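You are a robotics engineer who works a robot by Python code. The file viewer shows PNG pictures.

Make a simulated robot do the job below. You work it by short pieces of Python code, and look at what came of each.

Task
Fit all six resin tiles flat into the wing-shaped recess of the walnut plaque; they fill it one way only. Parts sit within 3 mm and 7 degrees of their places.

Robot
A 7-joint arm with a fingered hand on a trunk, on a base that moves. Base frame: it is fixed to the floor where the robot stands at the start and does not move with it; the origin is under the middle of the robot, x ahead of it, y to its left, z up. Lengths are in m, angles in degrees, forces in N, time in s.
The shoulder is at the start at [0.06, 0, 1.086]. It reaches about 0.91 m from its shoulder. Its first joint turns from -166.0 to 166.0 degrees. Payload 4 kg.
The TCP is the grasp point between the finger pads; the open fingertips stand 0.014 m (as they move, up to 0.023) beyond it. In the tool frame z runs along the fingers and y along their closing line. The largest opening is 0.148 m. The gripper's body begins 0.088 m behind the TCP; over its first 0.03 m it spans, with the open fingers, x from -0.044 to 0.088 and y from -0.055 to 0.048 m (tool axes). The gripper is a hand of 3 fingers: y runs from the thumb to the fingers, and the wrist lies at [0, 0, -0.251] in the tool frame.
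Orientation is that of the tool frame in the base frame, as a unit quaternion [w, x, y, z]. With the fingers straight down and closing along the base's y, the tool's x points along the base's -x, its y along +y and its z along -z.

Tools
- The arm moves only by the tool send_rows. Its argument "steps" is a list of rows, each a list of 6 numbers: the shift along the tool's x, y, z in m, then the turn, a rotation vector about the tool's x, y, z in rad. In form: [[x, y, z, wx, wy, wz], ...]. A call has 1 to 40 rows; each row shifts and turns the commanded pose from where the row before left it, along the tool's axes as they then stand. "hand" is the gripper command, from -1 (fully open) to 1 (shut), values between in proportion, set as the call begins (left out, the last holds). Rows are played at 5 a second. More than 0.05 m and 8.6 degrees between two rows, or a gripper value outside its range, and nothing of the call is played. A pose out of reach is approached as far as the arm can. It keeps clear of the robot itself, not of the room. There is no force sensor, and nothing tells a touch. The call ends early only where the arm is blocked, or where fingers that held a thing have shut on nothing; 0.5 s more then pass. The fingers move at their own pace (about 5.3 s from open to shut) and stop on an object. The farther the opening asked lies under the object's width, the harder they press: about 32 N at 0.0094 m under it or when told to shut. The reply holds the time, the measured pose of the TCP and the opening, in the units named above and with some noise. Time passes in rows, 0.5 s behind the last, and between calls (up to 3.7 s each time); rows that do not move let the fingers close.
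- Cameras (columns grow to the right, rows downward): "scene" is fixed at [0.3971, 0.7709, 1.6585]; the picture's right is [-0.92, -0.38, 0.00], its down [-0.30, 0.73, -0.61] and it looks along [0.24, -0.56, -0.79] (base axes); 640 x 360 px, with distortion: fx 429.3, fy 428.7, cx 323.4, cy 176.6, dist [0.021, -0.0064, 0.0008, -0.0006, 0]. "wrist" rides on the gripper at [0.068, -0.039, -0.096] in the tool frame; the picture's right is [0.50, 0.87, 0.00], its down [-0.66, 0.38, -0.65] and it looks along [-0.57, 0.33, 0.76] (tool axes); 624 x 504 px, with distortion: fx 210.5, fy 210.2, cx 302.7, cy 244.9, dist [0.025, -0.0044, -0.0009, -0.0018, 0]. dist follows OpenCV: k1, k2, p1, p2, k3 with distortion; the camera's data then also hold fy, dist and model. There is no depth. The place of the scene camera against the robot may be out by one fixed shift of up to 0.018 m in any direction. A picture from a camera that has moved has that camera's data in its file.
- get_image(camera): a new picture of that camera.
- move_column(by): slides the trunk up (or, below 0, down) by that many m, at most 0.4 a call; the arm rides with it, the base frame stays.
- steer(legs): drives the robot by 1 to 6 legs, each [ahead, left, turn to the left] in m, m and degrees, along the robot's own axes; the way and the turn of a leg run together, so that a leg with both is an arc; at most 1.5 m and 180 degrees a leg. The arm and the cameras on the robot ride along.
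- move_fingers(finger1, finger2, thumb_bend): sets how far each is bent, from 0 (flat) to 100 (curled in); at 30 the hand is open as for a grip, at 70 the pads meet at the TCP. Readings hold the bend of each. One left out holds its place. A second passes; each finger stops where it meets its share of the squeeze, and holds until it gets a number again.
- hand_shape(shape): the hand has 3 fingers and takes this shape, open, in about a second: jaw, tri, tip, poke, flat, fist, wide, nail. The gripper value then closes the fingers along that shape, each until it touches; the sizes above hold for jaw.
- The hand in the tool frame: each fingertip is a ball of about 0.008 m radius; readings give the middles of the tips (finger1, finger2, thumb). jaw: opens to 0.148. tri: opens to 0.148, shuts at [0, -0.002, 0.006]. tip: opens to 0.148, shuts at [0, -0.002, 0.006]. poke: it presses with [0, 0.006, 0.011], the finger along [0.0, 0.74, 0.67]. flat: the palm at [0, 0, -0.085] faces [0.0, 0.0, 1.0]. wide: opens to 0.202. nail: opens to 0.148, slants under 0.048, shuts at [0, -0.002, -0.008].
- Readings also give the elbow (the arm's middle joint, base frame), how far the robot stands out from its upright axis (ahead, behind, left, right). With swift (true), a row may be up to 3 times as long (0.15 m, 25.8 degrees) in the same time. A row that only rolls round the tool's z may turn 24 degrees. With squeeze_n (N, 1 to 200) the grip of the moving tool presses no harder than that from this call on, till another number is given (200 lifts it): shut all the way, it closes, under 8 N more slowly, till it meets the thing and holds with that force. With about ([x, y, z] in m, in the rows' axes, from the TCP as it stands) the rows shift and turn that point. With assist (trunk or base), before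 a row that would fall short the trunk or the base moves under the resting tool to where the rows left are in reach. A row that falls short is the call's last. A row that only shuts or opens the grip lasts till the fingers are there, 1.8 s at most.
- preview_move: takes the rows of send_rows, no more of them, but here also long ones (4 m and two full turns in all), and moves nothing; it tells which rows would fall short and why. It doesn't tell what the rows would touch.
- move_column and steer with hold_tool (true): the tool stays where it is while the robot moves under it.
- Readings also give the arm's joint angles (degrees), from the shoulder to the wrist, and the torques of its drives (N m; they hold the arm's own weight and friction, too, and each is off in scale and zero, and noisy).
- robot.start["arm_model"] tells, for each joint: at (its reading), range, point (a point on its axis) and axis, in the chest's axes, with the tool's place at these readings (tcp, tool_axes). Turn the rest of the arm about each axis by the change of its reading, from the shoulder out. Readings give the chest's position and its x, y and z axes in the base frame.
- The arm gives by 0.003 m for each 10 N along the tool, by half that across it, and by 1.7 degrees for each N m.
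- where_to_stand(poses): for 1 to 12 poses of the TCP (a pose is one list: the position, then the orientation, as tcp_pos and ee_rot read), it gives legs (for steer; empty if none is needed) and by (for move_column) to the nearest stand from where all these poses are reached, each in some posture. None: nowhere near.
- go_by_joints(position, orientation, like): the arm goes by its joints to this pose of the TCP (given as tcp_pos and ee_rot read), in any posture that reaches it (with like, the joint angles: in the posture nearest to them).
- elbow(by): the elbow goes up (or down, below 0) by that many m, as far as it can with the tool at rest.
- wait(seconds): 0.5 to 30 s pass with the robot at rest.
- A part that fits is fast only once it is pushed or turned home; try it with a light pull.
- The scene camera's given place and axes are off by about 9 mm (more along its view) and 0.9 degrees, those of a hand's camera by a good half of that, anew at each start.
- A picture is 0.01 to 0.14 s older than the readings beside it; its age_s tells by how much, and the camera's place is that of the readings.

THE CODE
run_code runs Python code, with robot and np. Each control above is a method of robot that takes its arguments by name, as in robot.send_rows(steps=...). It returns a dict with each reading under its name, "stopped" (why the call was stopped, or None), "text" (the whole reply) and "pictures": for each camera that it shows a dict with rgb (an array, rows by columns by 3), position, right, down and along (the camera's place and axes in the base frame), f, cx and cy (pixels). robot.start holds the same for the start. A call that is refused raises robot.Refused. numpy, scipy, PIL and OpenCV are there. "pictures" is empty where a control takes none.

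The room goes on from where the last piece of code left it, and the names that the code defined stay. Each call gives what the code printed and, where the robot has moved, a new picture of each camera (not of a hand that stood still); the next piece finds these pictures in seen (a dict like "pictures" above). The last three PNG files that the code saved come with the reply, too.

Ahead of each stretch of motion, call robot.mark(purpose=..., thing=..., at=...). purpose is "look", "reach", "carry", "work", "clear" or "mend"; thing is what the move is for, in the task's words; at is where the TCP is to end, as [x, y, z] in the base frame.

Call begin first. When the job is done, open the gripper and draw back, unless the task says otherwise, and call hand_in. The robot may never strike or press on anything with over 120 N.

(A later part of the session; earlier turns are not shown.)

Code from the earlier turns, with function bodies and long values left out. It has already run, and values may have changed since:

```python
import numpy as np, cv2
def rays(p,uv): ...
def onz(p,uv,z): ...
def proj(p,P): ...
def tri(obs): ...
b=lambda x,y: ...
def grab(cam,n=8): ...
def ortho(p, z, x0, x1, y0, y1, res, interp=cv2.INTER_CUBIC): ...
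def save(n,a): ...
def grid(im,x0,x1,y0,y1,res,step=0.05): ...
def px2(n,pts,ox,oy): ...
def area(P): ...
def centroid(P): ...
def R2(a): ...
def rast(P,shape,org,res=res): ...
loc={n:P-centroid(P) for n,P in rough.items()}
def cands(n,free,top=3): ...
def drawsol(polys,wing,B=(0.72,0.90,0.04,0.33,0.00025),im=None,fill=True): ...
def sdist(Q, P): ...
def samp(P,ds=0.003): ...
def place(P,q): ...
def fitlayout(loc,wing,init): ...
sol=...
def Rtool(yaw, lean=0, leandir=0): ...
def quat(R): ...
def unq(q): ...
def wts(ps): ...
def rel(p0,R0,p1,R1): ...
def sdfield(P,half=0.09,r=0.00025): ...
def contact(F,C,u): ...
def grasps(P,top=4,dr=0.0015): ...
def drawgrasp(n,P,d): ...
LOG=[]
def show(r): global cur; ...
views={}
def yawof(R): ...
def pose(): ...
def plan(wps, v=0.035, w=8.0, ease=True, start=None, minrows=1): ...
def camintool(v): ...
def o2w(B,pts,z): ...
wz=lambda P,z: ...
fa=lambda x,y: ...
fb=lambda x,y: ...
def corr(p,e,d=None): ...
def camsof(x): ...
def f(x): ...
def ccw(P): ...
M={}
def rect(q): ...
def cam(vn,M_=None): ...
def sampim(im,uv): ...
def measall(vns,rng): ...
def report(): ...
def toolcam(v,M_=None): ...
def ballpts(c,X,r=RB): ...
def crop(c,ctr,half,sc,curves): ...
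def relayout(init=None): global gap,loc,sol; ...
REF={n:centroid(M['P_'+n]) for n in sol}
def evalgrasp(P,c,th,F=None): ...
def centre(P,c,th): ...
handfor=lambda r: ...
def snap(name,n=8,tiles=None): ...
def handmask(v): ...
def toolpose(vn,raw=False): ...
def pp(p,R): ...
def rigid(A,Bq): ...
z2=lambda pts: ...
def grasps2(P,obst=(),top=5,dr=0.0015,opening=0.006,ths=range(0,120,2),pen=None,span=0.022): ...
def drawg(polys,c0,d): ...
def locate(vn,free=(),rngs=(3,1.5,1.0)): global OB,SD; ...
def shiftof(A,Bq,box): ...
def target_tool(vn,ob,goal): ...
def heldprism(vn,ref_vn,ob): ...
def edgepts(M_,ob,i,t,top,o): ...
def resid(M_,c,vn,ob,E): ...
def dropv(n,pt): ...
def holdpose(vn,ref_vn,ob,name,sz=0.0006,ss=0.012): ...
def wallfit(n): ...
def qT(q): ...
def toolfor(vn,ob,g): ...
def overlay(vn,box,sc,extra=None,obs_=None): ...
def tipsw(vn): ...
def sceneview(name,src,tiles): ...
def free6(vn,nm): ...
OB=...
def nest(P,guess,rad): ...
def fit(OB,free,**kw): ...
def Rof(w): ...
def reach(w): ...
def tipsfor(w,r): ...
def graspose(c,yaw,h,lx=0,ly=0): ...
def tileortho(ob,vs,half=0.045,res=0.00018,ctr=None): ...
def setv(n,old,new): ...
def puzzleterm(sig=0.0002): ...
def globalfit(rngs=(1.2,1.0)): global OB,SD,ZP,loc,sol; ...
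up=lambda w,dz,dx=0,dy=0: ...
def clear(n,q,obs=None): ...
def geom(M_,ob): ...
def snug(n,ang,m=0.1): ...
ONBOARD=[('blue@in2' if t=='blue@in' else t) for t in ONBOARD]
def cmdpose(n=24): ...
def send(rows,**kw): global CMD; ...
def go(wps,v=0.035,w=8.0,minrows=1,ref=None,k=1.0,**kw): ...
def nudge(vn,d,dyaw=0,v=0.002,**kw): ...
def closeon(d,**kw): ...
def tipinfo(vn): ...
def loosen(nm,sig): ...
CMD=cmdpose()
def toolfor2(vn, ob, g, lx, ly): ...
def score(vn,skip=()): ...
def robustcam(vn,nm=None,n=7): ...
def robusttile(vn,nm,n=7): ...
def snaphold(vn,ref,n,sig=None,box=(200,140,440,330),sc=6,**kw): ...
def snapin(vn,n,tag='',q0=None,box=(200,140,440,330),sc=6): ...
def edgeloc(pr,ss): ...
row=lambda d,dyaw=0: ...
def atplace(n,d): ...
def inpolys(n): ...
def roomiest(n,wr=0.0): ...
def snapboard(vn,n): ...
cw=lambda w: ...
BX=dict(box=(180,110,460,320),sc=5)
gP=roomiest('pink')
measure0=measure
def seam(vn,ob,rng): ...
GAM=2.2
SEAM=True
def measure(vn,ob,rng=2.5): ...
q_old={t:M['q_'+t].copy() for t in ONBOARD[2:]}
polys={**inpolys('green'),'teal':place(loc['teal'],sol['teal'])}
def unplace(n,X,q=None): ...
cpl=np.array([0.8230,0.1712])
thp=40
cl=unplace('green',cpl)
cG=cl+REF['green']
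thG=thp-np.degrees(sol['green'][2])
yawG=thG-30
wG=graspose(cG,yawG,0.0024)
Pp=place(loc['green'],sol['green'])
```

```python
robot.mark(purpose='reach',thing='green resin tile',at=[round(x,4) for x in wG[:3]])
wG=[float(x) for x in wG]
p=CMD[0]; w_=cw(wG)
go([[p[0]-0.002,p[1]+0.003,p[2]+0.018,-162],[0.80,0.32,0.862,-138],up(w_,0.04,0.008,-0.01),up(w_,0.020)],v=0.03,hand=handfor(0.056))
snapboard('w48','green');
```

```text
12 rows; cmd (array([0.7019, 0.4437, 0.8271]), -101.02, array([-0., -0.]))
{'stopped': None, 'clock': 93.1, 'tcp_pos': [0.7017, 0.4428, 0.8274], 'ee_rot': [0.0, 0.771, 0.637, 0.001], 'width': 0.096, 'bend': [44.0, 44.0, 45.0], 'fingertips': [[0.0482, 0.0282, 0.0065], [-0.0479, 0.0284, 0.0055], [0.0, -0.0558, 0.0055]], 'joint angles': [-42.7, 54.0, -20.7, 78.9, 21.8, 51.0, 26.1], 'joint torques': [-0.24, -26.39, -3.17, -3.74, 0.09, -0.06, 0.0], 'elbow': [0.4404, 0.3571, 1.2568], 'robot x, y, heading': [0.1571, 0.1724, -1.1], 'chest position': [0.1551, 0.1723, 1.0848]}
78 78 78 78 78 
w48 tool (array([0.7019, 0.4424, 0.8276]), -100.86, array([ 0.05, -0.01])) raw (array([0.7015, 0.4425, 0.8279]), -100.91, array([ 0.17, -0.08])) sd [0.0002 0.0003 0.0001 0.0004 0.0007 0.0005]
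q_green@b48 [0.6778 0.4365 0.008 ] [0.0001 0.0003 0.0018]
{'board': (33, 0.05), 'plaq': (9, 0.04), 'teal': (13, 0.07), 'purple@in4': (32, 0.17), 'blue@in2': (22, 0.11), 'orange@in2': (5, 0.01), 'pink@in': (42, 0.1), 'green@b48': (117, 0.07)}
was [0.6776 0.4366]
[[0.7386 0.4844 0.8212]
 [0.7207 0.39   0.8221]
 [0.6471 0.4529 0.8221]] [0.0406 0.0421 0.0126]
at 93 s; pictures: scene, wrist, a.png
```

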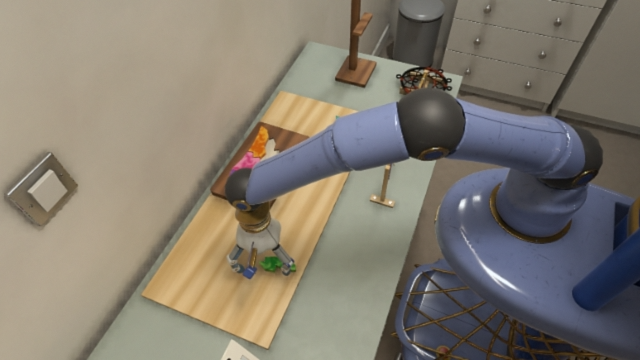

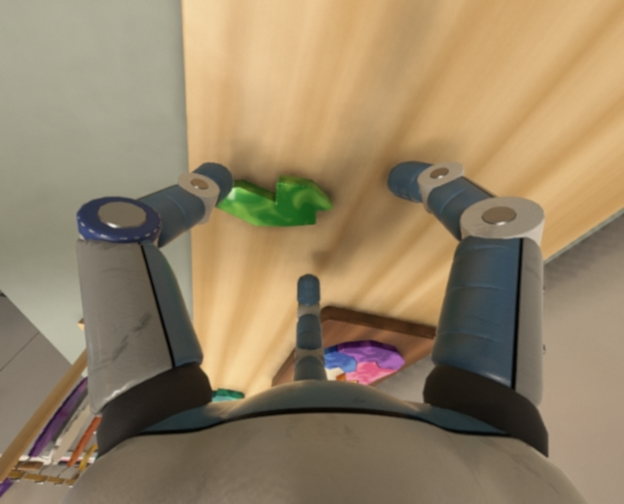

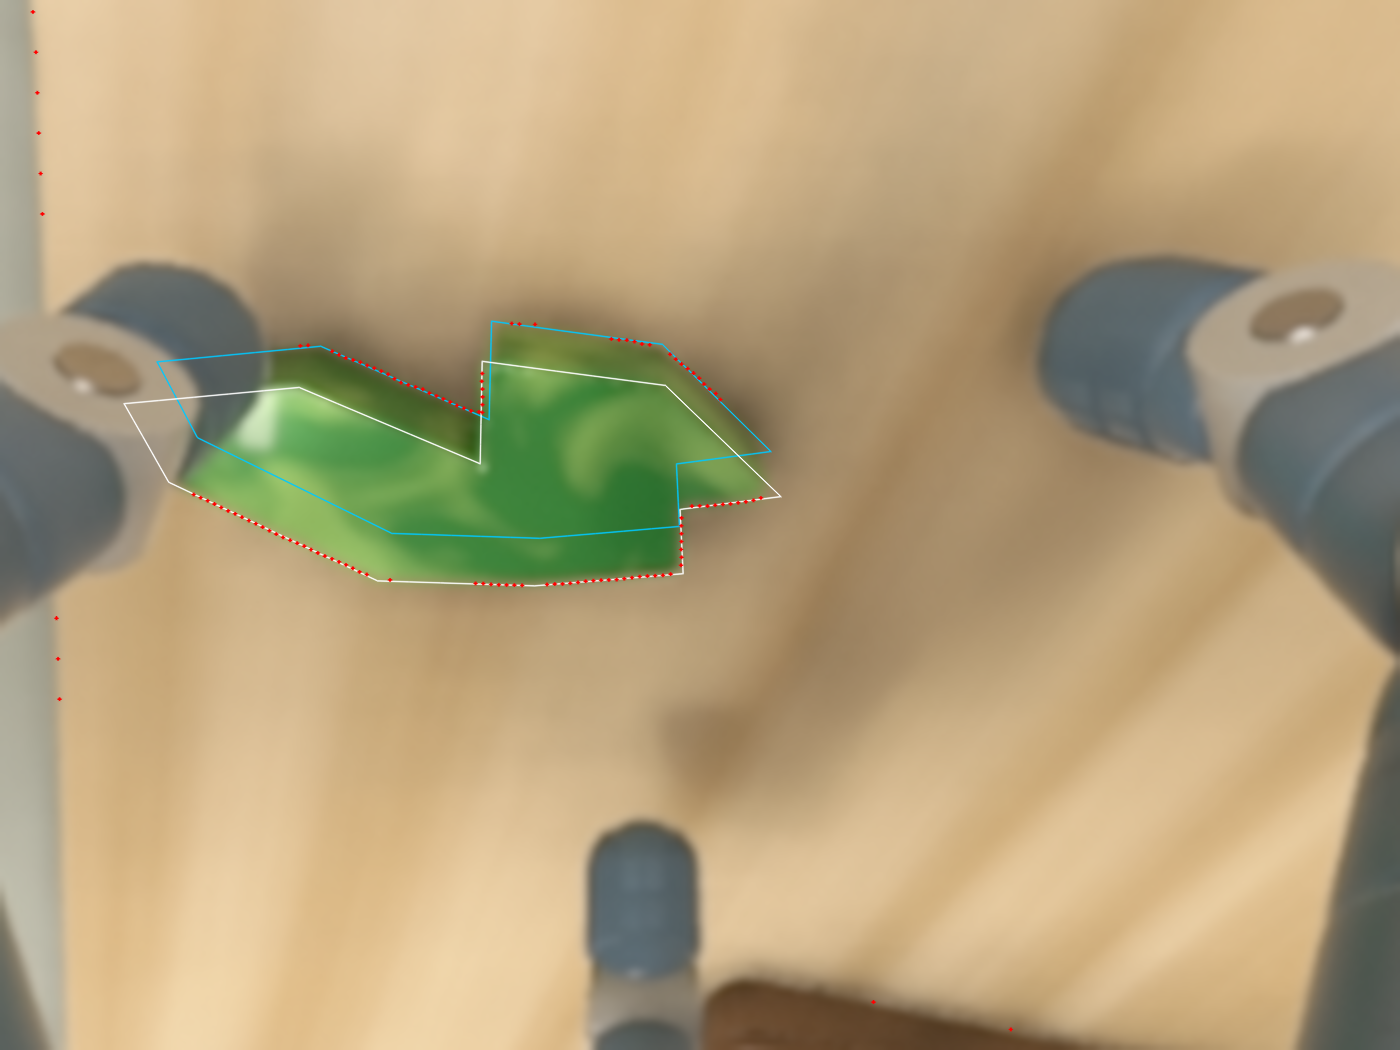

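```python
cG=place(cl[None],M['q_green@b48'])[0]; wG=[float(x) for x in graspose(cG,yawG+0.3,0.0024)]; print(wG)
p=CMD[0]
w_=[p[0]+0.0015,p[1]+0.0009,wG[2]-0.0002,wG[3]-0.1]
go([up(w_,0.010),w_],v=0.006)
snapboard('w49','green'); print('target',wG)
```

```text
[0.7036065123898109, 0.44386140490898035, 0.8074, -100.7163518206819, 0.0, 0.0]
5 rows; cmd (array([0.7034, 0.4446, 0.8072]), -100.82, array([0., 0.]))
{'stopped': None, 'clock': 94.5, 'tcp_pos': [0.7046, 0.4457, 0.8086], 'ee_rot': [-0.001, 0.771, 0.637, 0.002], 'width': 0.096, 'bend': [44.0, 44.0, 45.0], 'fingertips': [[0.0482, 0.0282, 0.0065], [-0.0479, 0.0284, 0.0055], [0.0, -0.0558, 0.0055]], 'joint angles': [-42.1, 56.5, -20.0, 77.6, 22.2, 49.7, 26.0], 'joint torques': [-0.89, -25.58, -3.16, -4.04, 0.02, 0.04, 0.05], 'elbow': [0.447, 0.3612, 1.2453], 'robot x, y, heading': [0.1571, 0.1724, -1.1], 'chest position': [0.155, 0.1723, 1.0848]}
47 47 47 47 47 
w49 tool (array([0.7052, 0.4442, 0.8096]), -100.95, array([0.12, 0.07])) raw (array([0.7058, 0.4448, 0.8103]), -100.89, array([0.1 , 0.06])) sd [0.0002 0.0004 0.0001 0.0005 0.0007 0.0007]
q_green@b49 [0.6778 0.4366 0.0062] [0.0001 0.0004 0.0021]
{'board': (31, 0.04), 'plaq': (6, 0.02), 'purple@in4': (33, 0.13), 'blue@in2': (10, 0.13), 'pink@in': (24, 0.11), 'green@b49': (139, 0.07)}
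was [0.6776 0.4366]
[[0.742  0.4861 0.8031]
 [0.724  0.3917 0.8039]
 [0.6504 0.4548 0.8041]] [0.0438 0.0419 0.0128]
target [0.7036065123898109, 0.44386140490898035, 0.8074, -100.7163518206819, 0.0, 0.0]
at 95 s; pictures: scene, wrist, a.png
```

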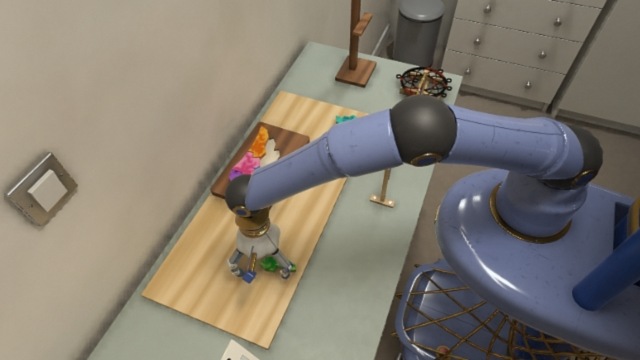

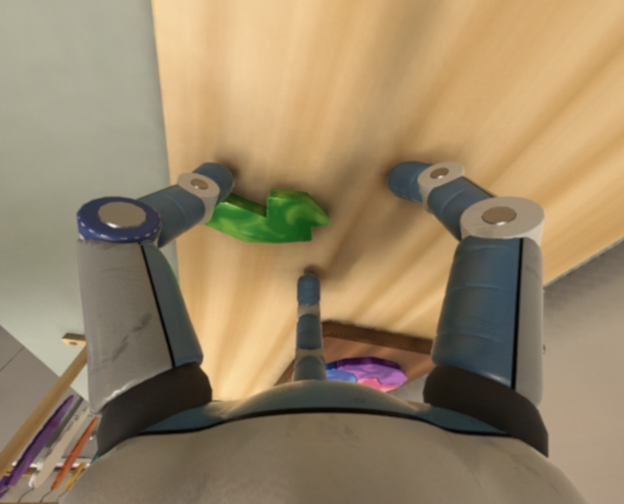

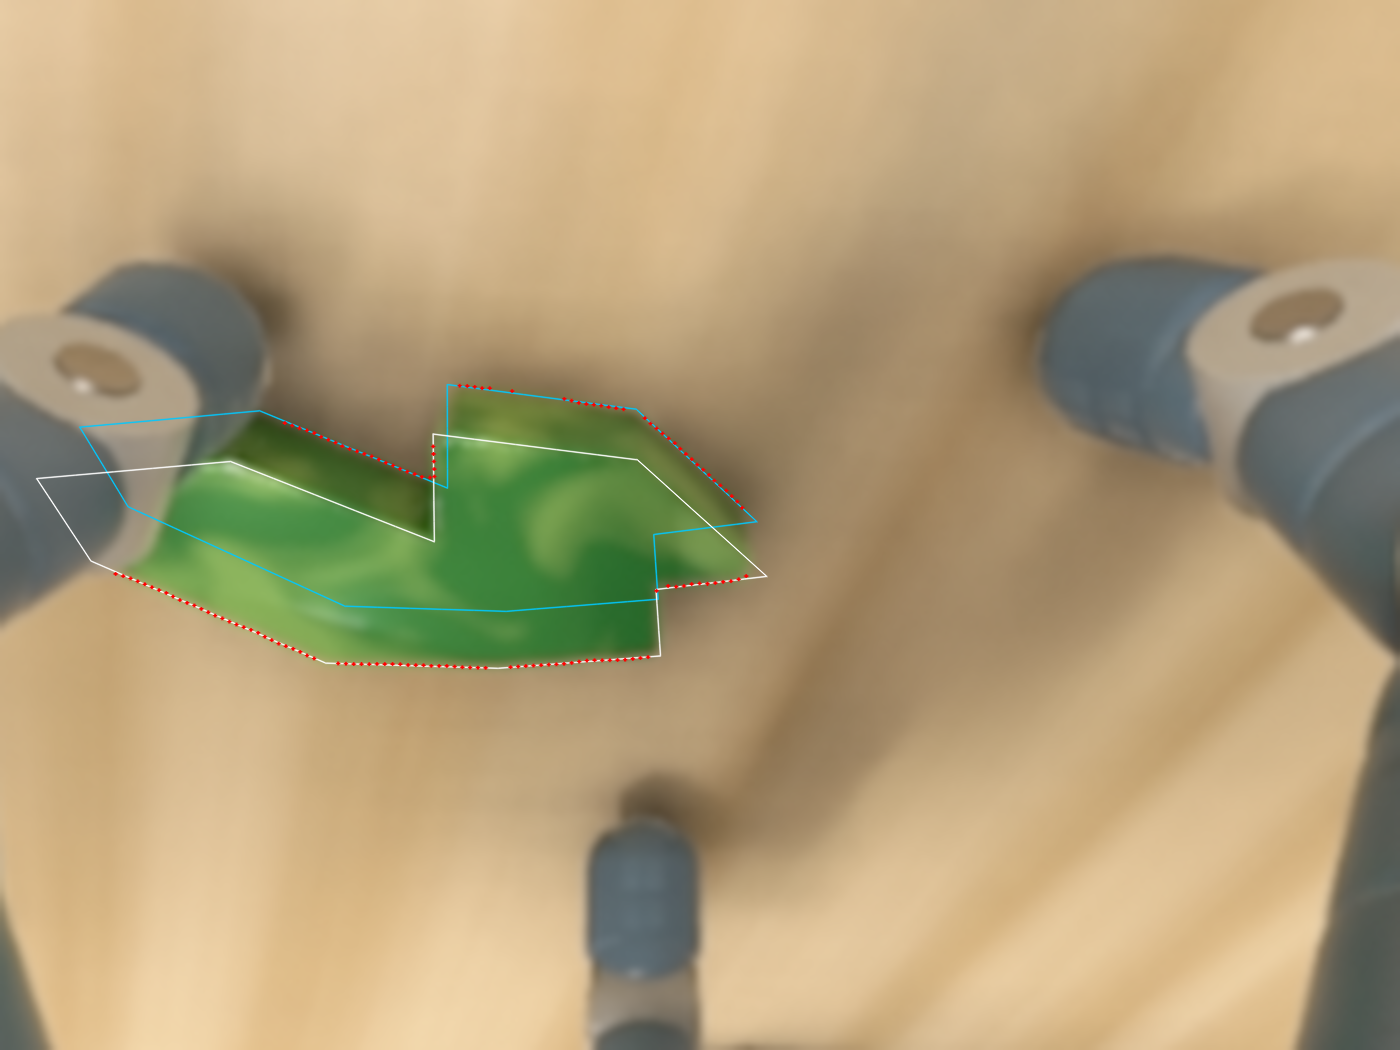

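```python
bend=lambda r:float(30+(0.082-r)/0.00185)
r=robot.move_fingers(finger1=bend(0.0225),finger2=bend(0.0248),thumb_bend=bend(0.0385)); show(r); print(r['text'])
snapboard('w50','green'); print('target',wG)
```

```text
{'stopped': None, 'clock': 95.8, 'tcp_pos': [0.7047, 0.4458, 0.8083], 'ee_rot': [-0.001, 0.771, 0.637, 0.002], 'width': 0.0559, 'bend': [51.0, 52.0, 53.0], 'fingertips': [[0.0366, 0.0209, 0.0066], [-0.0358, 0.0208, 0.007], [-0.0003, -0.039, 0.0054]], 'joint angles': [-42.1, 56.5, -20.0, 77.6, 22.2, 49.7, 26.0], 'joint torques': [-0.76, -26.05, -3.49, -3.79, -0.01, 0.01, 0.04], 'elbow': [0.447, 0.3612, 1.2453], 'robot x, y, heading': [0.1571, 0.1724, -1.1], 'chest position': [0.1551, 0.1723, 1.0848]}
clock: 95.8
tcp_pos: [0.7047, 0.4458, 0.8083]
ee_rot: [-0.001, 0.771, 0.637, 0.002]
width: 0.0559
shape: fingers
bend: [51.0, 52.0, 53.0]
fingertips: [[0.0366, 0.0209, 0.0066], [-0.0358, 0.0208, 0.007], [-0.0003, -0.039, 0.0054]]
joint angles: [-42.1, 56.5, -20.0, 77.6, 22.2, 49.7, 26.0]
joint torques: [-0.76, -26.05, -3.49, -3.79, -0.01, 0.01, 0.04]
elbow: [0.447, 0.3612, 1.2453]
trunk travel left (down, up): [-0.521, 0.069]
robot x, y, heading: [0.1571, 0.1724, -1.1]
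stands out: [0.6, 0.337, 0.381, 0.307]
chest position: [0.1551, 0.1723, 1.0848]
chest axes: [[0.9999, -0.0156, -0.0001], [0.0156, 0.9999, -0.0002], [0.0001, 0.0002, 1.0]]
50 51 50 51 51 
w50 tool (array([0.7054, 0.4442, 0.8091]), -100.93, array([0.11, 0.06])) raw (array([0.7059, 0.445 , 0.8101]), -100.89, array([0.09, 0.06])) sd [0.0002 0.0004 0.0002 0.0005 0.0008 0.0006]
q_green@b50 [0.6777 0.4365 0.0046] [0.0002 0.0004 0.0025]
{'board': (36, 0.04), 'plaq': (7, 0.06), 'purple@in4': (32, 0.14), 'blue@in2': (10, 0.12), 'pink@in': (22, 0.1), 'green@b50': (94, 0.08)}
was [0.6776 0.4366]
[[0.7328 0.4762 0.8026]
 [0.719  0.4051 0.8021]
 [0.667  0.4513 0.8038]] [0.0309 0.0275 0.0096]
target [0.7036065123898109, 0.44386140490898035, 0.8074, -100.7163518206819, 0.0, 0.0]
at 96 s; pictures: scene, wrist, a.png
```

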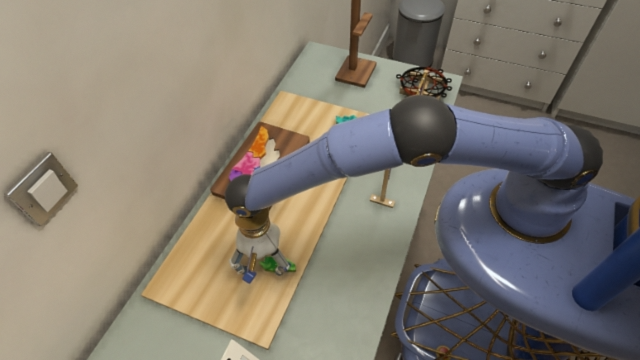

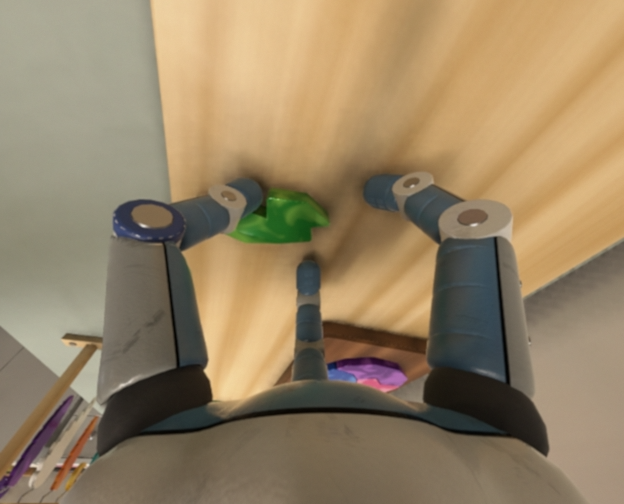

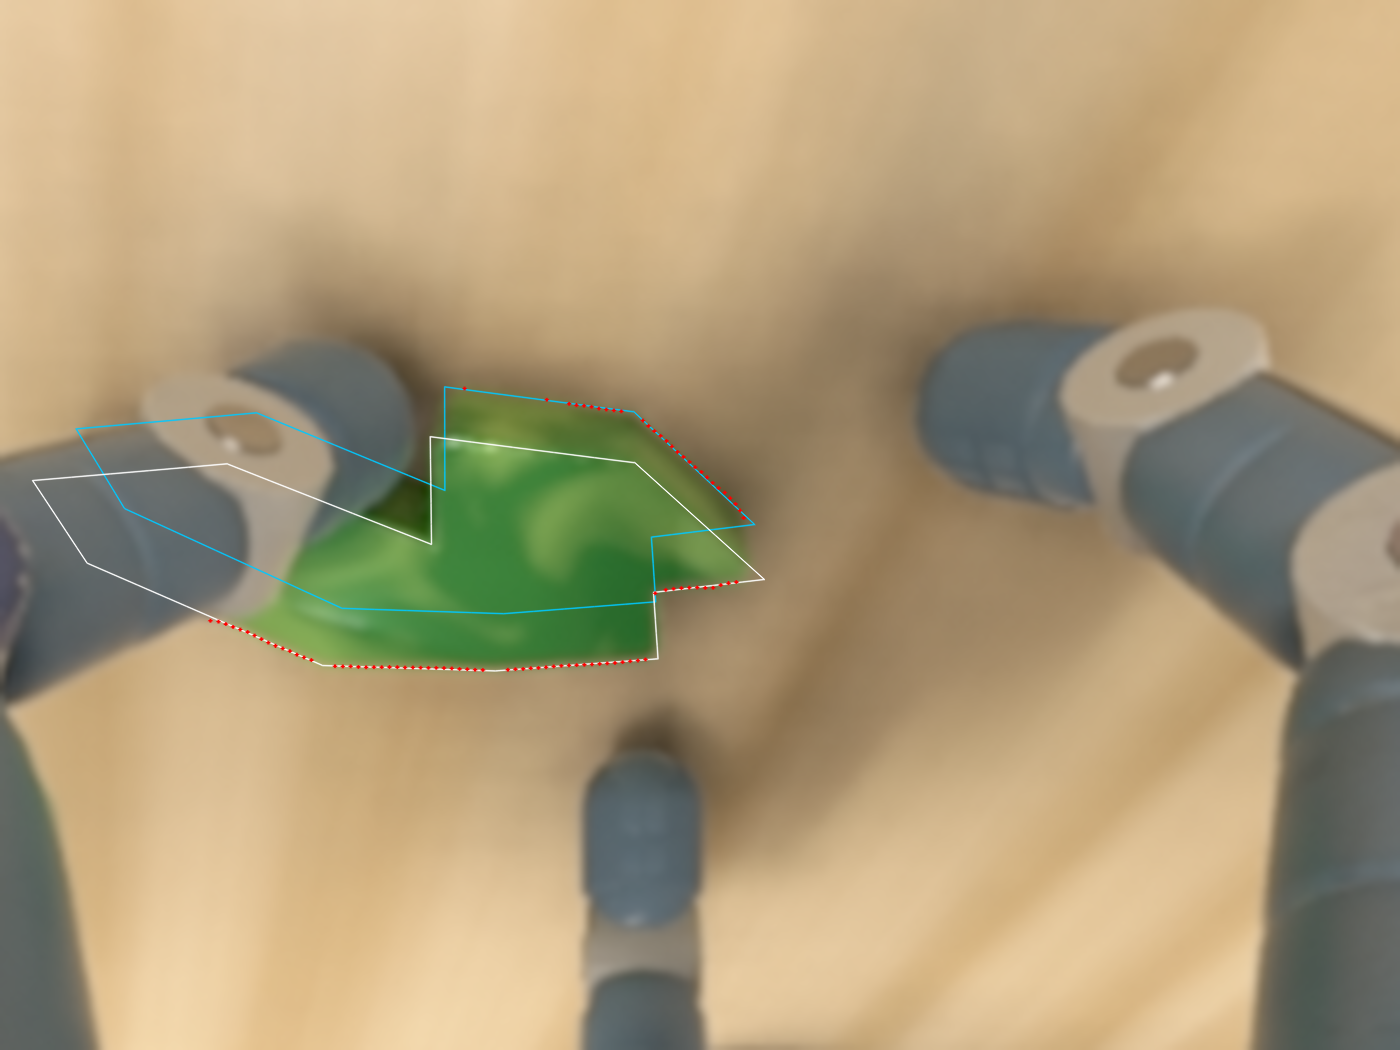

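```python
send([row([-0.5,-0.1,-0.4]),row([-0.4,-0.1,-0.4]),row([-0.3,-0.05,-0.3]),row([-0.1,0,-0.1])])
snapboard('w51','green'); print('target',wG)
```

```text
4 rows; cmd (array([0.7021, 0.4444, 0.806 ]), -100.82, array([0., 0.]))
{'stopped': None, 'clock': 97.1, 'tcp_pos': [0.7042, 0.4459, 0.8073], 'ee_rot': [-0.001, 0.771, 0.637, 0.002], 'width': 0.0441, 'bend': [58.0, 60.0, 53.0], 'fingertips': [[0.0246, 0.0141, 0.0065], [-0.0242, 0.013, 0.0059], [-0.0003, -0.039, 0.0054]], 'joint angles': [-42.3, 56.5, -20.0, 77.9, 22.3, 49.3, 26.1], 'joint torques': [-0.6, -25.93, -3.29, -3.84, 0.02, -0.03, 0.02], 'elbow': [0.4488, 0.359, 1.243], 'robot x, y, heading': [0.1571, 0.1724, -1.1], 'chest position': [0.1551, 0.1723, 1.0848]}
43 43 43 43 43 
w51 tool (array([0.7038, 0.445 , 0.8073]), -100.94, array([0.11, 0.09])) raw (array([0.7033, 0.445 , 0.8074]), -100.96, array([0.19, 0.03])) sd [0.0002 0.0004 0.0002 0.0005 0.0008 0.0006]
q_green@b51 [0.678  0.4367 0.0108] [0.0002 0.0004 0.003 ]
{'board': (36, 0.05), 'plaq': (3, 0.07), 'purple@in4': (25, 0.15), 'blue@in2': (8, 0.15), 'pink@in': (10, 0.15), 'green@b51': (89, 0.06)}
was [0.6776 0.4366]
[[0.7223 0.4665 0.8008]
 [0.7119 0.4188 0.8013]
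 [0.6654 0.4522 0.802 ]] [0.0171 0.0123 0.0103]
target [0.7036065123898109, 0.44386140490898035, 0.8074, -100.7163518206819, 0.0, 0.0]
at 97 s; pictures: scene, wrist, a.png
```

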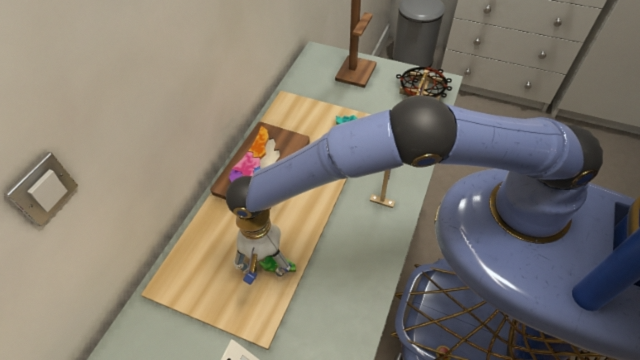

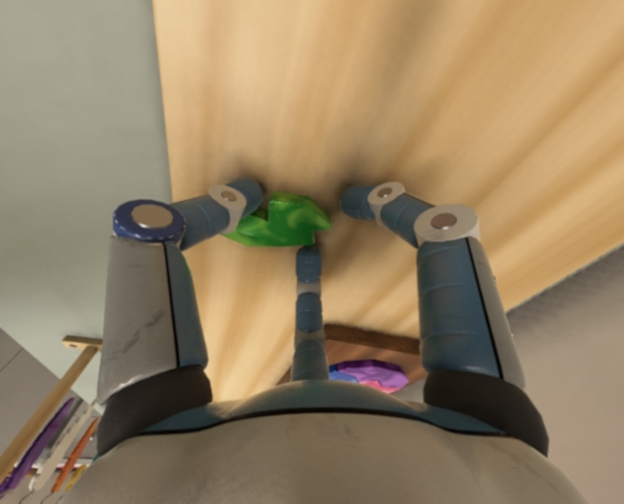

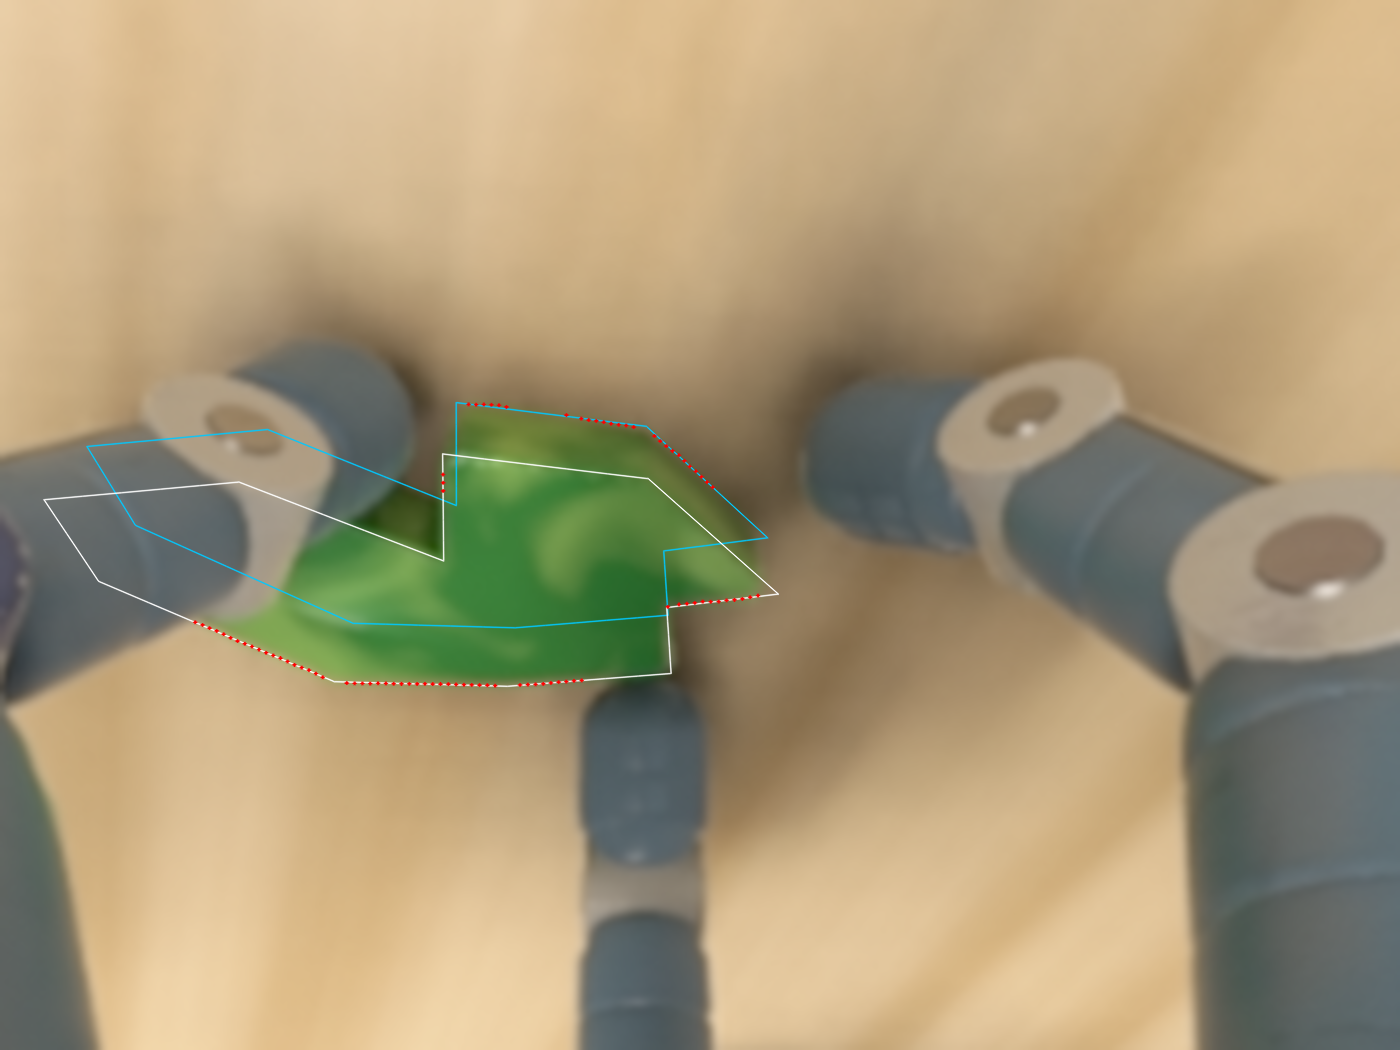

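```python
r=robot.move_fingers(finger1=67.5,finger2=66.0,thumb_bend=59.0); show(r)
snapboard('w52','green');
```

```text
{'stopped': None, 'clock': 98.4, 'tcp_pos': [0.7041, 0.4459, 0.8076], 'ee_rot': [-0.001, 0.771, 0.637, 0.002], 'width': 0.0279, 'bend': [62.0, 62.0, 60.0], 'fingertips': [[0.0191, 0.01, 0.0079], [-0.0187, 0.0113, 0.0077], [0.0003, -0.0275, 0.0068]], 'joint angles': [-42.3, 56.5, -20.0, 77.9, 22.3, 49.3, 26.1], 'joint torques': [-0.66, -25.18, -3.38, -3.59, 0.0, -0.09, 0.02], 'elbow': [0.4488, 0.359, 1.243], 'robot x, y, heading': [0.1571, 0.1724, -1.1], 'chest position': [0.1551, 0.1723, 1.0848]}
45 44 45 45 46 
w52 tool (array([0.7037, 0.4449, 0.8075]), -100.94, array([0.1 , 0.04])) raw (array([0.7032, 0.4451, 0.8077]), -100.96, array([0.19, 0.02])) sd [0.0002 0.0004 0.0002 0.0005 0.001  0.0006]
q_green@b52 [0.6829 0.4382 0.0192] [0.0007 0.0004 0.0045]
{'board': (36, 0.06), 'plaq': (4, 0.05), 'purple@in4': (28, 0.17), 'blue@in2': (8, 0.13), 'pink@in': (14, 0.13), 'green@b52': (44, 0.07)}
was [0.6776 0.4366]
[[0.7171 0.4617 0.7996]
 [0.7112 0.4244 0.7997]
 [0.6767 0.4504 0.8007]] [0.0069 0.0065 0.0056]
at 98 s; pictures: scene, wrist, a.png
```

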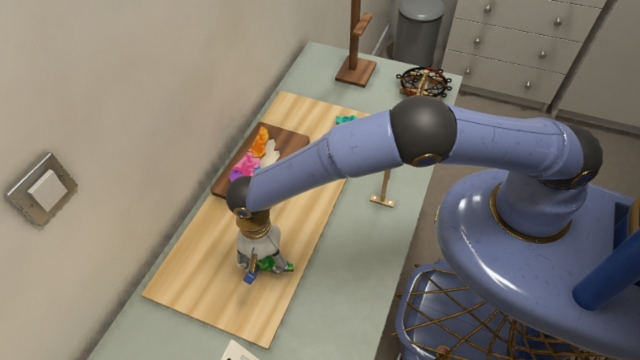

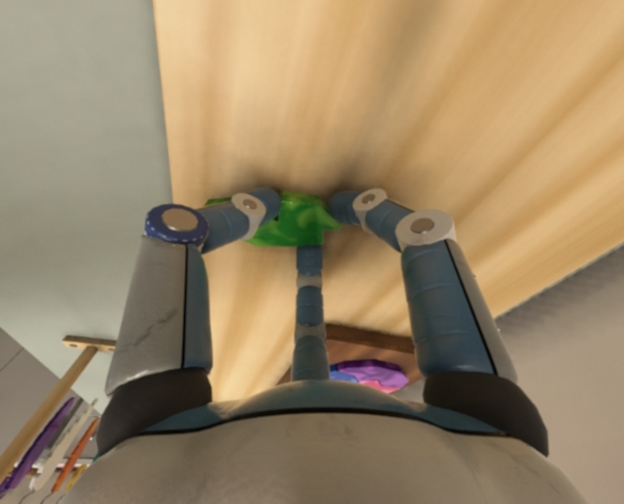

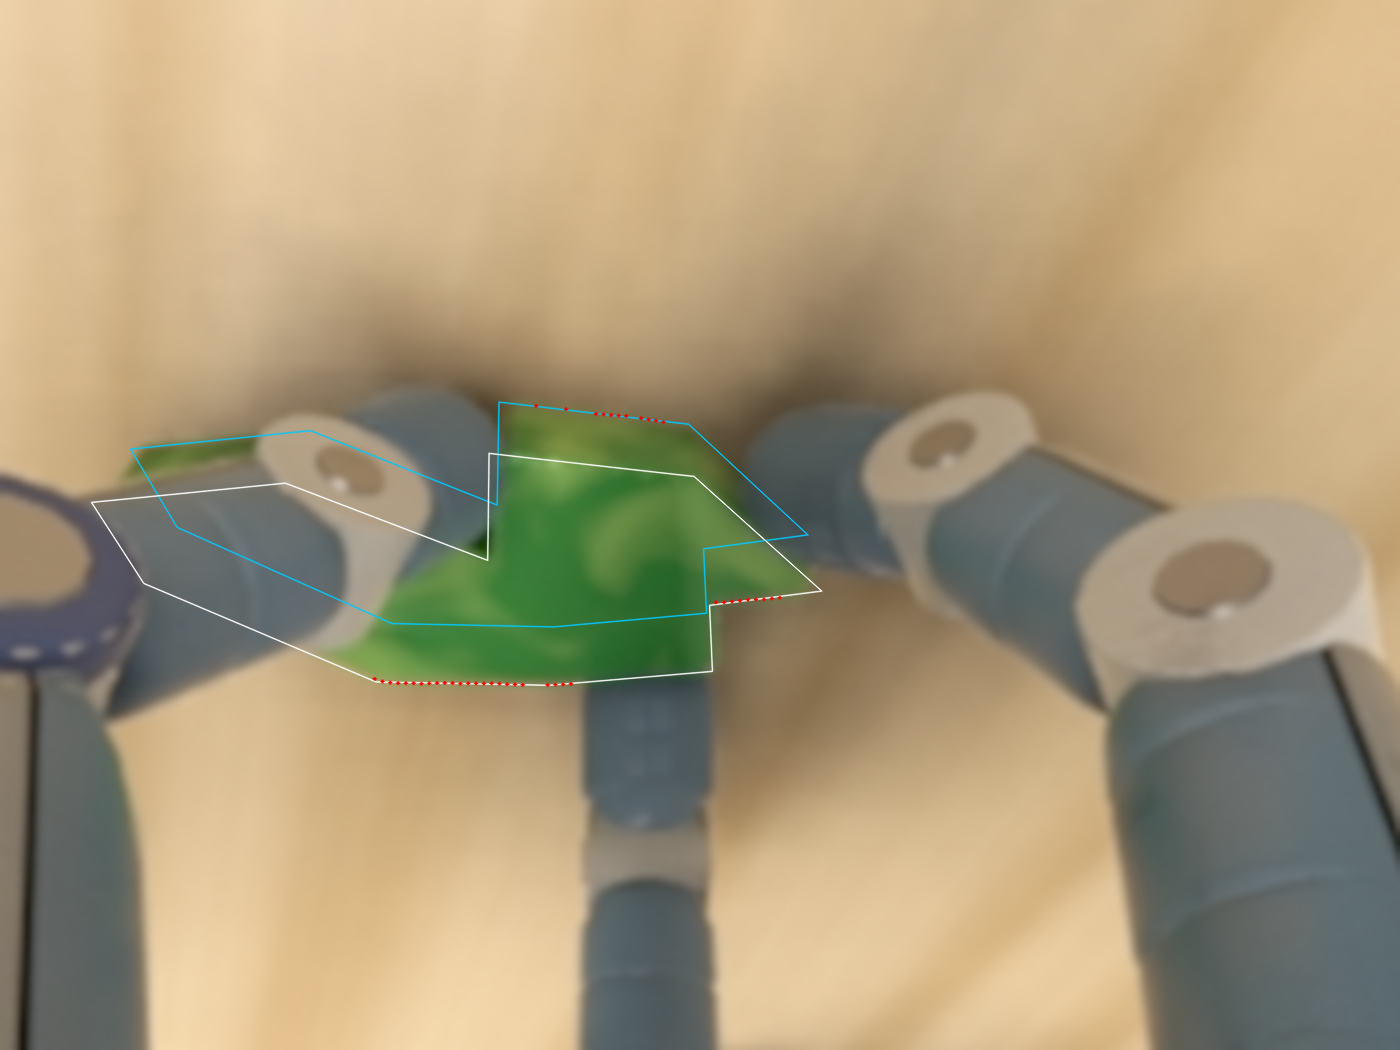

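```python
robot.mark(purpose='carry',thing='green resin tile',at=[0.824,0.166,0.8275])
ONBOARD.remove('green')
send([row([0,0,0.5]),row([0,0,1.5]),row([0,0,3]),row([0,0,4]),row([0,0,3])])
snaphold('w53','w52','green',sig=[.002,.002,.04,.003,.08,.08],**BX);
```

```text
5 rows; cmd (array([0.7021, 0.4444, 0.818 ]), -100.82, array([0., 0.]))
{'stopped': None, 'clock': 99.7, 'tcp_pos': [0.702, 0.4446, 0.8177], 'ee_rot': [-0.001, 0.771, 0.637, 0.002], 'width': 0.0288, 'bend': [62.0, 62.0, 58.0], 'fingertips': [[0.0188, 0.0098, 0.0078], [-0.0187, 0.0113, 0.0077], [0.0003, -0.0284, 0.0063]], 'joint angles': [-42.4, 55.2, -20.2, 78.3, 21.9, 50.2, 26.2], 'joint torques': [-0.44, -25.64, -3.59, -4.18, -0.01, 0.08, 0.03], 'elbow': [0.4457, 0.3576, 1.2484], 'robot x, y, heading': [0.1571, 0.1724, -1.1], 'chest position': [0.1551, 0.1723, 1.0848]}
68 67 68 68 68 68 68 
w53 tool (array([0.7035, 0.4441, 0.8184]), -100.9, array([ 0.15, -0.02])) raw (array([0.7031, 0.4451, 0.8192]), -100.88, array([ 0.2 , -0.05])) sd [0.0002 0.0004 0.0002 0.0004 0.0008 0.0006]
q_green@h53 [ 0.6819  0.4374  0.0196  0.8012 -0.0002 -0.0031] [0.0003 0.0008 0.0273 0.0009 0.0272 0.0289]
{'board': (36, 0.05), 'plaq': (10, 0.04), 'teal': (7, 0.05), 'purple@in4': (33, 0.14), 'blue@in2': (16, 0.11), 'pink@in': (32, 0.12), 'green@h53': (47, 0.09)}
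pred [0.6827 0.4375 0.0197 0.8013 0.001  0.001 ]
[[0.7166 0.4607 0.8107]
 [0.711  0.4236 0.8107]
 [0.6756 0.4498 0.8121]] [0.0069 0.0068 0.0057]
at 100 s; pictures: scene, wrist, a.png
```

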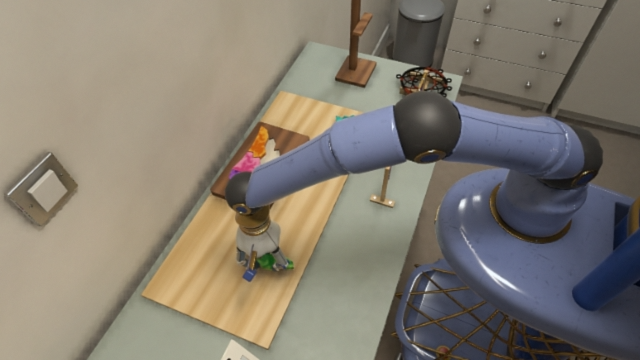

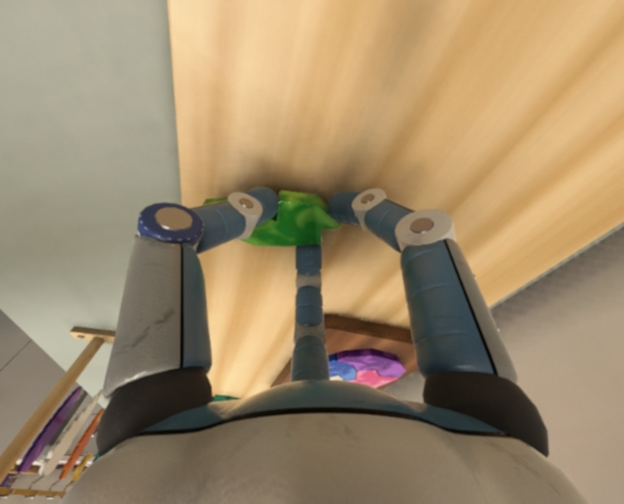

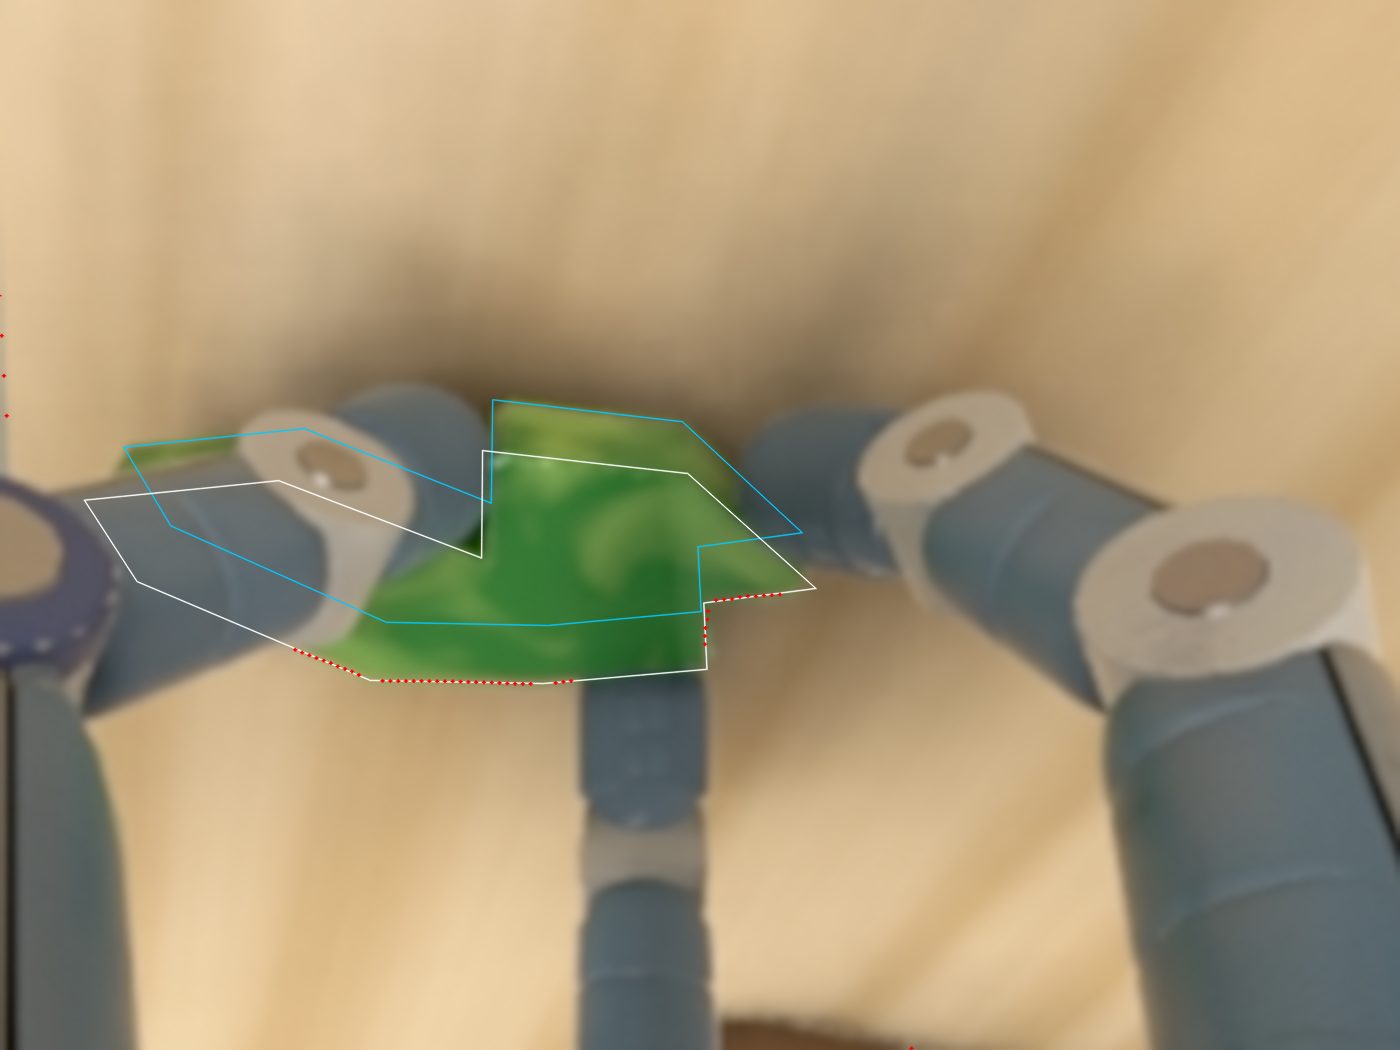

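```python
gG=roomiest('green')
wP=toolfor('w53','green@h53',np.r_[gG,0.8095]); print(wP,reach(wP))
T=Rof(wP).apply(views['w53']['read']['fingertips'])+wP[:3]; print(T)
for t in ONBOARD[1:]+['wing']: print(t,sdist(T[:,:2],geom(M,t)[0]))
B=(0.78,0.91,0.08,0.24,0.0002); im=drawsol(inpolys('green'),M['wing'],B)
for q in T: cv2.circle(im,(int((B[3]-q[1])/B[4]),int((B[1]-q[0])/B[4])),int(0.0085/B[4]),(0,0,0),1)
save('a.png',im)
s=views['w53']['scene']['rgb'][225:300,215:315]; save('b.png',cv2.resize(np.clip(s,0,255).astype(np.uint8),None,fx=9,fy=9,interpolation=cv2.INTER_CUBIC))
```

```text
roomiest [0.839  0.1496 1.9376] [ 0.0001 -0.0001 -0.    ] {'rim': 0.61, 'purple@in4': 72.32, 'blue@in2': 35.45, 'orange@in2': 0.61, 'pink@in': 21.53}
[0.8254172638906058, 0.1675806204203679, 0.826768615447375, 8.98941819739997, -0.08221511939659489, 0.3201323792319264] 0.6118
[[0.8053 0.1743 0.8191]
 [0.8421 0.1817 0.819 ]
 [0.8295 0.1395 0.8205]]
purple@in4 [0.0868 0.0734 0.1157]
blue@in2 [0.0489 0.036  0.0786]
orange@in2 [0.0433 0.0094 0.0313]
pink@in [0.0501 0.0147 0.0571]
wing [ 0.006  -0.0301  0.005 ]
at 100 s; pictures: a.png, b.png
```

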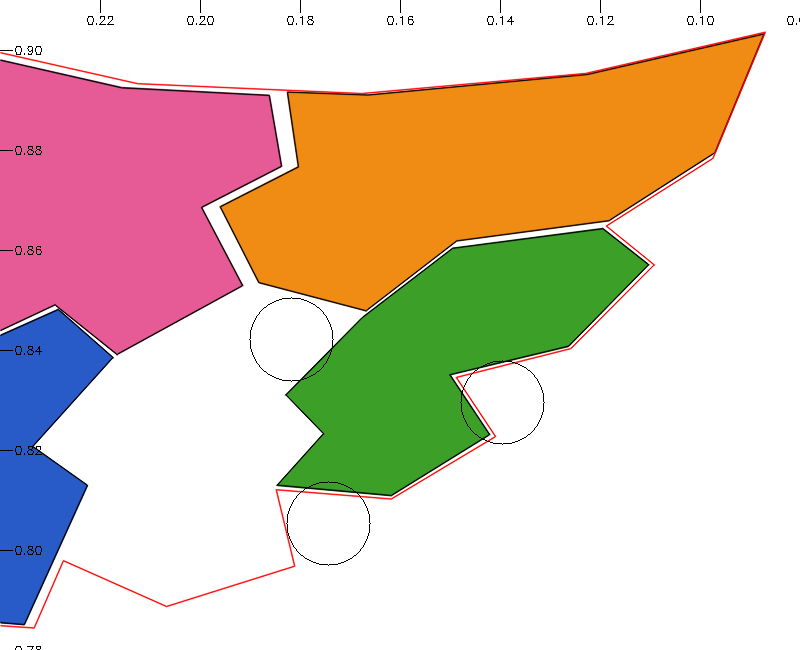

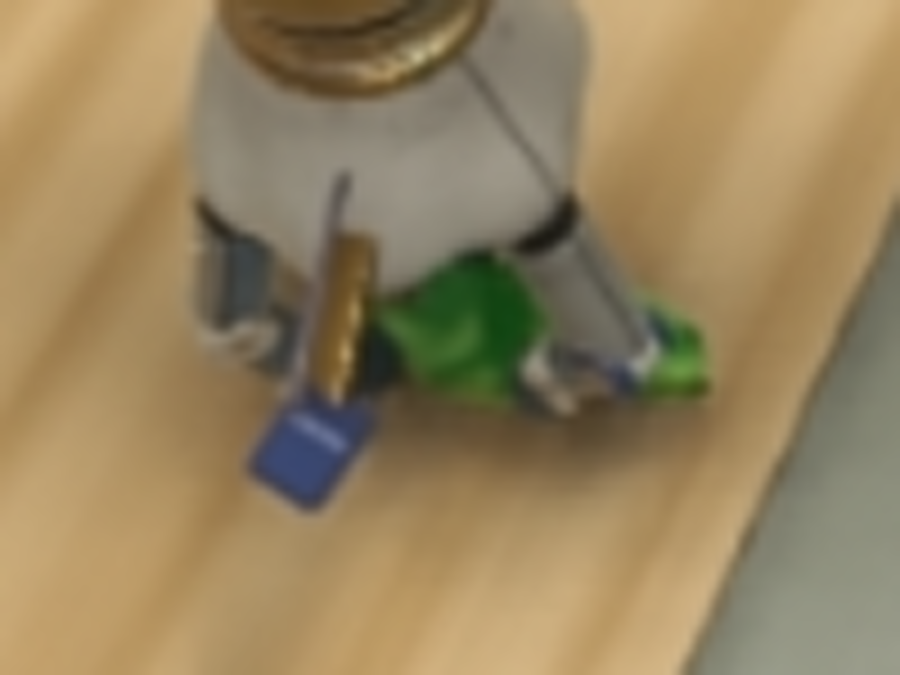

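```python
handmask0=handmask
def polymask(polys,box=(180,110),sc=5,dil=2):
    m=np.zeros((504,624),np.uint8)
    for P in polys: cv2.fillPoly(m,[np.round(((np.array(P)+.5)/sc-.5+box)*16).astype(np.int32)],1,shift=4)
    return cv2.dilate(m,cv2.getStructuringElement(cv2.MORPH_ELLIPSE,(2*dil+1,)*2))
MG=polymask([[(0,470),(60,490),(238,458),(240,425),(290,405),(335,410),(365,385),(420,380),(465,400),(487,440),(487,500),(465,540),(390,585),(350,640),(290,645),(85,722),(160,1050),(0,1050)],
 [(735,480),(750,430),(790,405),(890,405),(950,388),(1030,400),(1040,440),(1170,505),(1280,490),(1400,540),(1400,1050),(1130,1050),(1105,720),(915,610),(885,575),(810,568),(745,520)],
 [(580,690),(708,680),(720,1050),(570,1050)]])
cv2.fillPoly(MG,[np.array([(133,205),(160,197),(181,202),(200,250),(214,360),(217,400),(289,376),(292,300),(325,300),(330,376),(420,398),(415,350),(410,300),(458,215),(525,380),(552,440),(590,504),(55,504),(92,450),(100,380)],np.int32)],1)
handmask=lambda v:MG
views['w53']['mask']=MG; views['w52']['mask']=np.maximum(MG,np.roll(MG,2,1))
locate('w52',['q_green@b52'],(1.5,1.0)); loosen('green@h53',np.array([.002,.002,.04,.0008,.02,.02])); locate('w53',['q_green@h53'],(1.5,1.0))
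SL=[0.062,0.085]
wP=toolfor('w53','green@h53',np.r_[gG,0.8098,SL]); print(wP,reach(wP)); print(Rof(wP).apply(views['w53']['read']['fingertips'])+wP[:3])
robot.mark(purpose='carry',thing='green resin tile',at=[round(x,4) for x in wP[:3]])
p=CMD[0]; w_=cw(wP)
go([[p[0]+0.004,p[1]-0.01,0.852,-95],[0.77,0.30,0.868,-44,w_[4]/2,w_[5]/2],up(w_,0.034,-0.003,0.006),up(w_,0.016)],v=0.025)
snaphold('w54','w53','green',**BX); print(gG, M['q_green@h54'][:3]-gG, clear('green',M['q_green@h54'][:3]))
```

```text
w52 tool (array([0.7036, 0.4449, 0.8074]), -100.93, array([0.1 , 0.02])) raw (array([0.7032, 0.4451, 0.8077]), -100.96, array([0.19, 0.02])) sd [0.0002 0.0004 0.0002 0.0005 0.0007 0.0006]
q_green@b52 [0.6833 0.4385 0.0132] [0.0002 0.0004 0.0019]
{'board': (41, 0.07), 'plaq': (4, 0.04), 'purple@in4': (25, 0.14), 'blue@in2': (8, 0.15), 'pink@in': (11, 0.12), 'green@b52': (81, 0.07)}
w53 tool (array([0.7035, 0.4441, 0.8184]), -100.9, array([ 0.15, -0.02])) raw (array([0.7031, 0.4451, 0.8192]), -100.88, array([ 0.2 , -0.05])) sd [0.0002 0.0004 0.0002 0.0004 0.0008 0.0006]
q_green@h53 [ 0.682   0.4371  0.0185  0.8008 -0.0034 -0.0026] [0.0002 0.0005 0.0132 0.0005 0.0138 0.0154]
{'board': (43, 0.05), 'plaq': (10, 0.04), 'teal': (7, 0.06), 'purple@in4': (33, 0.15), 'blue@in2': (16, 0.11), 'pink@in': (32, 0.12), 'green@h53': (62, 0.08)}
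[0.8240866706806514, 0.16585545756628706, 0.8280178144241167, 9.218663392367148, 4.945377893165373, -3.169121013740017] 0.5958
[[0.8044 0.1732 0.8197]
 [0.8411 0.1806 0.8225]
 [0.8287 0.1384 0.8196]]
17 rows; cmd (array([0.8225, 0.1659, 0.8437]), 9.37, array([ 4.95, -3.16]))
{'stopped': None, 'clock': 103.6, 'tcp_pos': [0.8221, 0.1668, 0.8446], 'ee_rot': [0.031, -0.078, 0.996, 0.04], 'width': 0.0288, 'bend': [62.0, 62.0, 58.0], 'fingertips': [[0.0188, 0.0098, 0.0078], [-0.0187, 0.0113, 0.0077], [0.0003, -0.0284, 0.0063]], 'joint angles': [4.9, 57.1, 6.2, 65.8, -0.3, 54.3, -101.5], 'joint torques': [-0.48, -28.18, 0.25, -4.29, -0.03, -0.08, 0.05], 'elbow': [0.5141, 0.1429, 1.2353], 'robot x, y, heading': [0.1571, 0.1724, -1.1], 'chest position': [0.1553, 0.1723, 1.0848]}
257 257 257 257 257 257 257 
w54 tool (array([0.8235, 0.1663, 0.8453]), 9.2, array([ 4.78, -3.1 ])) raw (array([0.8234, 0.1659, 0.8457]), 9.21, array([ 4.73, -3.13])) sd [0.0001 0.0001 0.0001 0.0003 0.0005 0.0003]
q_green@h54 [0.8384 0.1507 1.9242 0.8263 0.0609 0.0724] [0.0002 0.0003 0.0084 0.0004 0.0094 0.0109]
{'board': (35, 0.12), 'plaq': (133, 0.05), 'wing': (86, 0.11), 'purple@in4': (82, 0.1), 'blue@in2': (46, 0.09), 'orange@in2': (36, 0.1), 'pink@in': (70, 0.07), 'green@h54': (54, 0.07)}
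pred [0.8384 0.15   1.9401 0.8271 0.0607 0.0819]
[[0.8039 0.1737 0.837 ]
 [0.8406 0.1809 0.8398]
 [0.8281 0.1388 0.837 ]] [0.0078 0.0046 0.0069]
[0.839  0.1496 1.9376] [-0.0006  0.0011 -0.0134] {'rim': 0.03, 'purple@in4': 71.12, 'blue@in2': 34.29, 'orange@in2': 0.29, 'pink@in': 20.89}
at 104 s; pictures: scene, wrist, a.png
```

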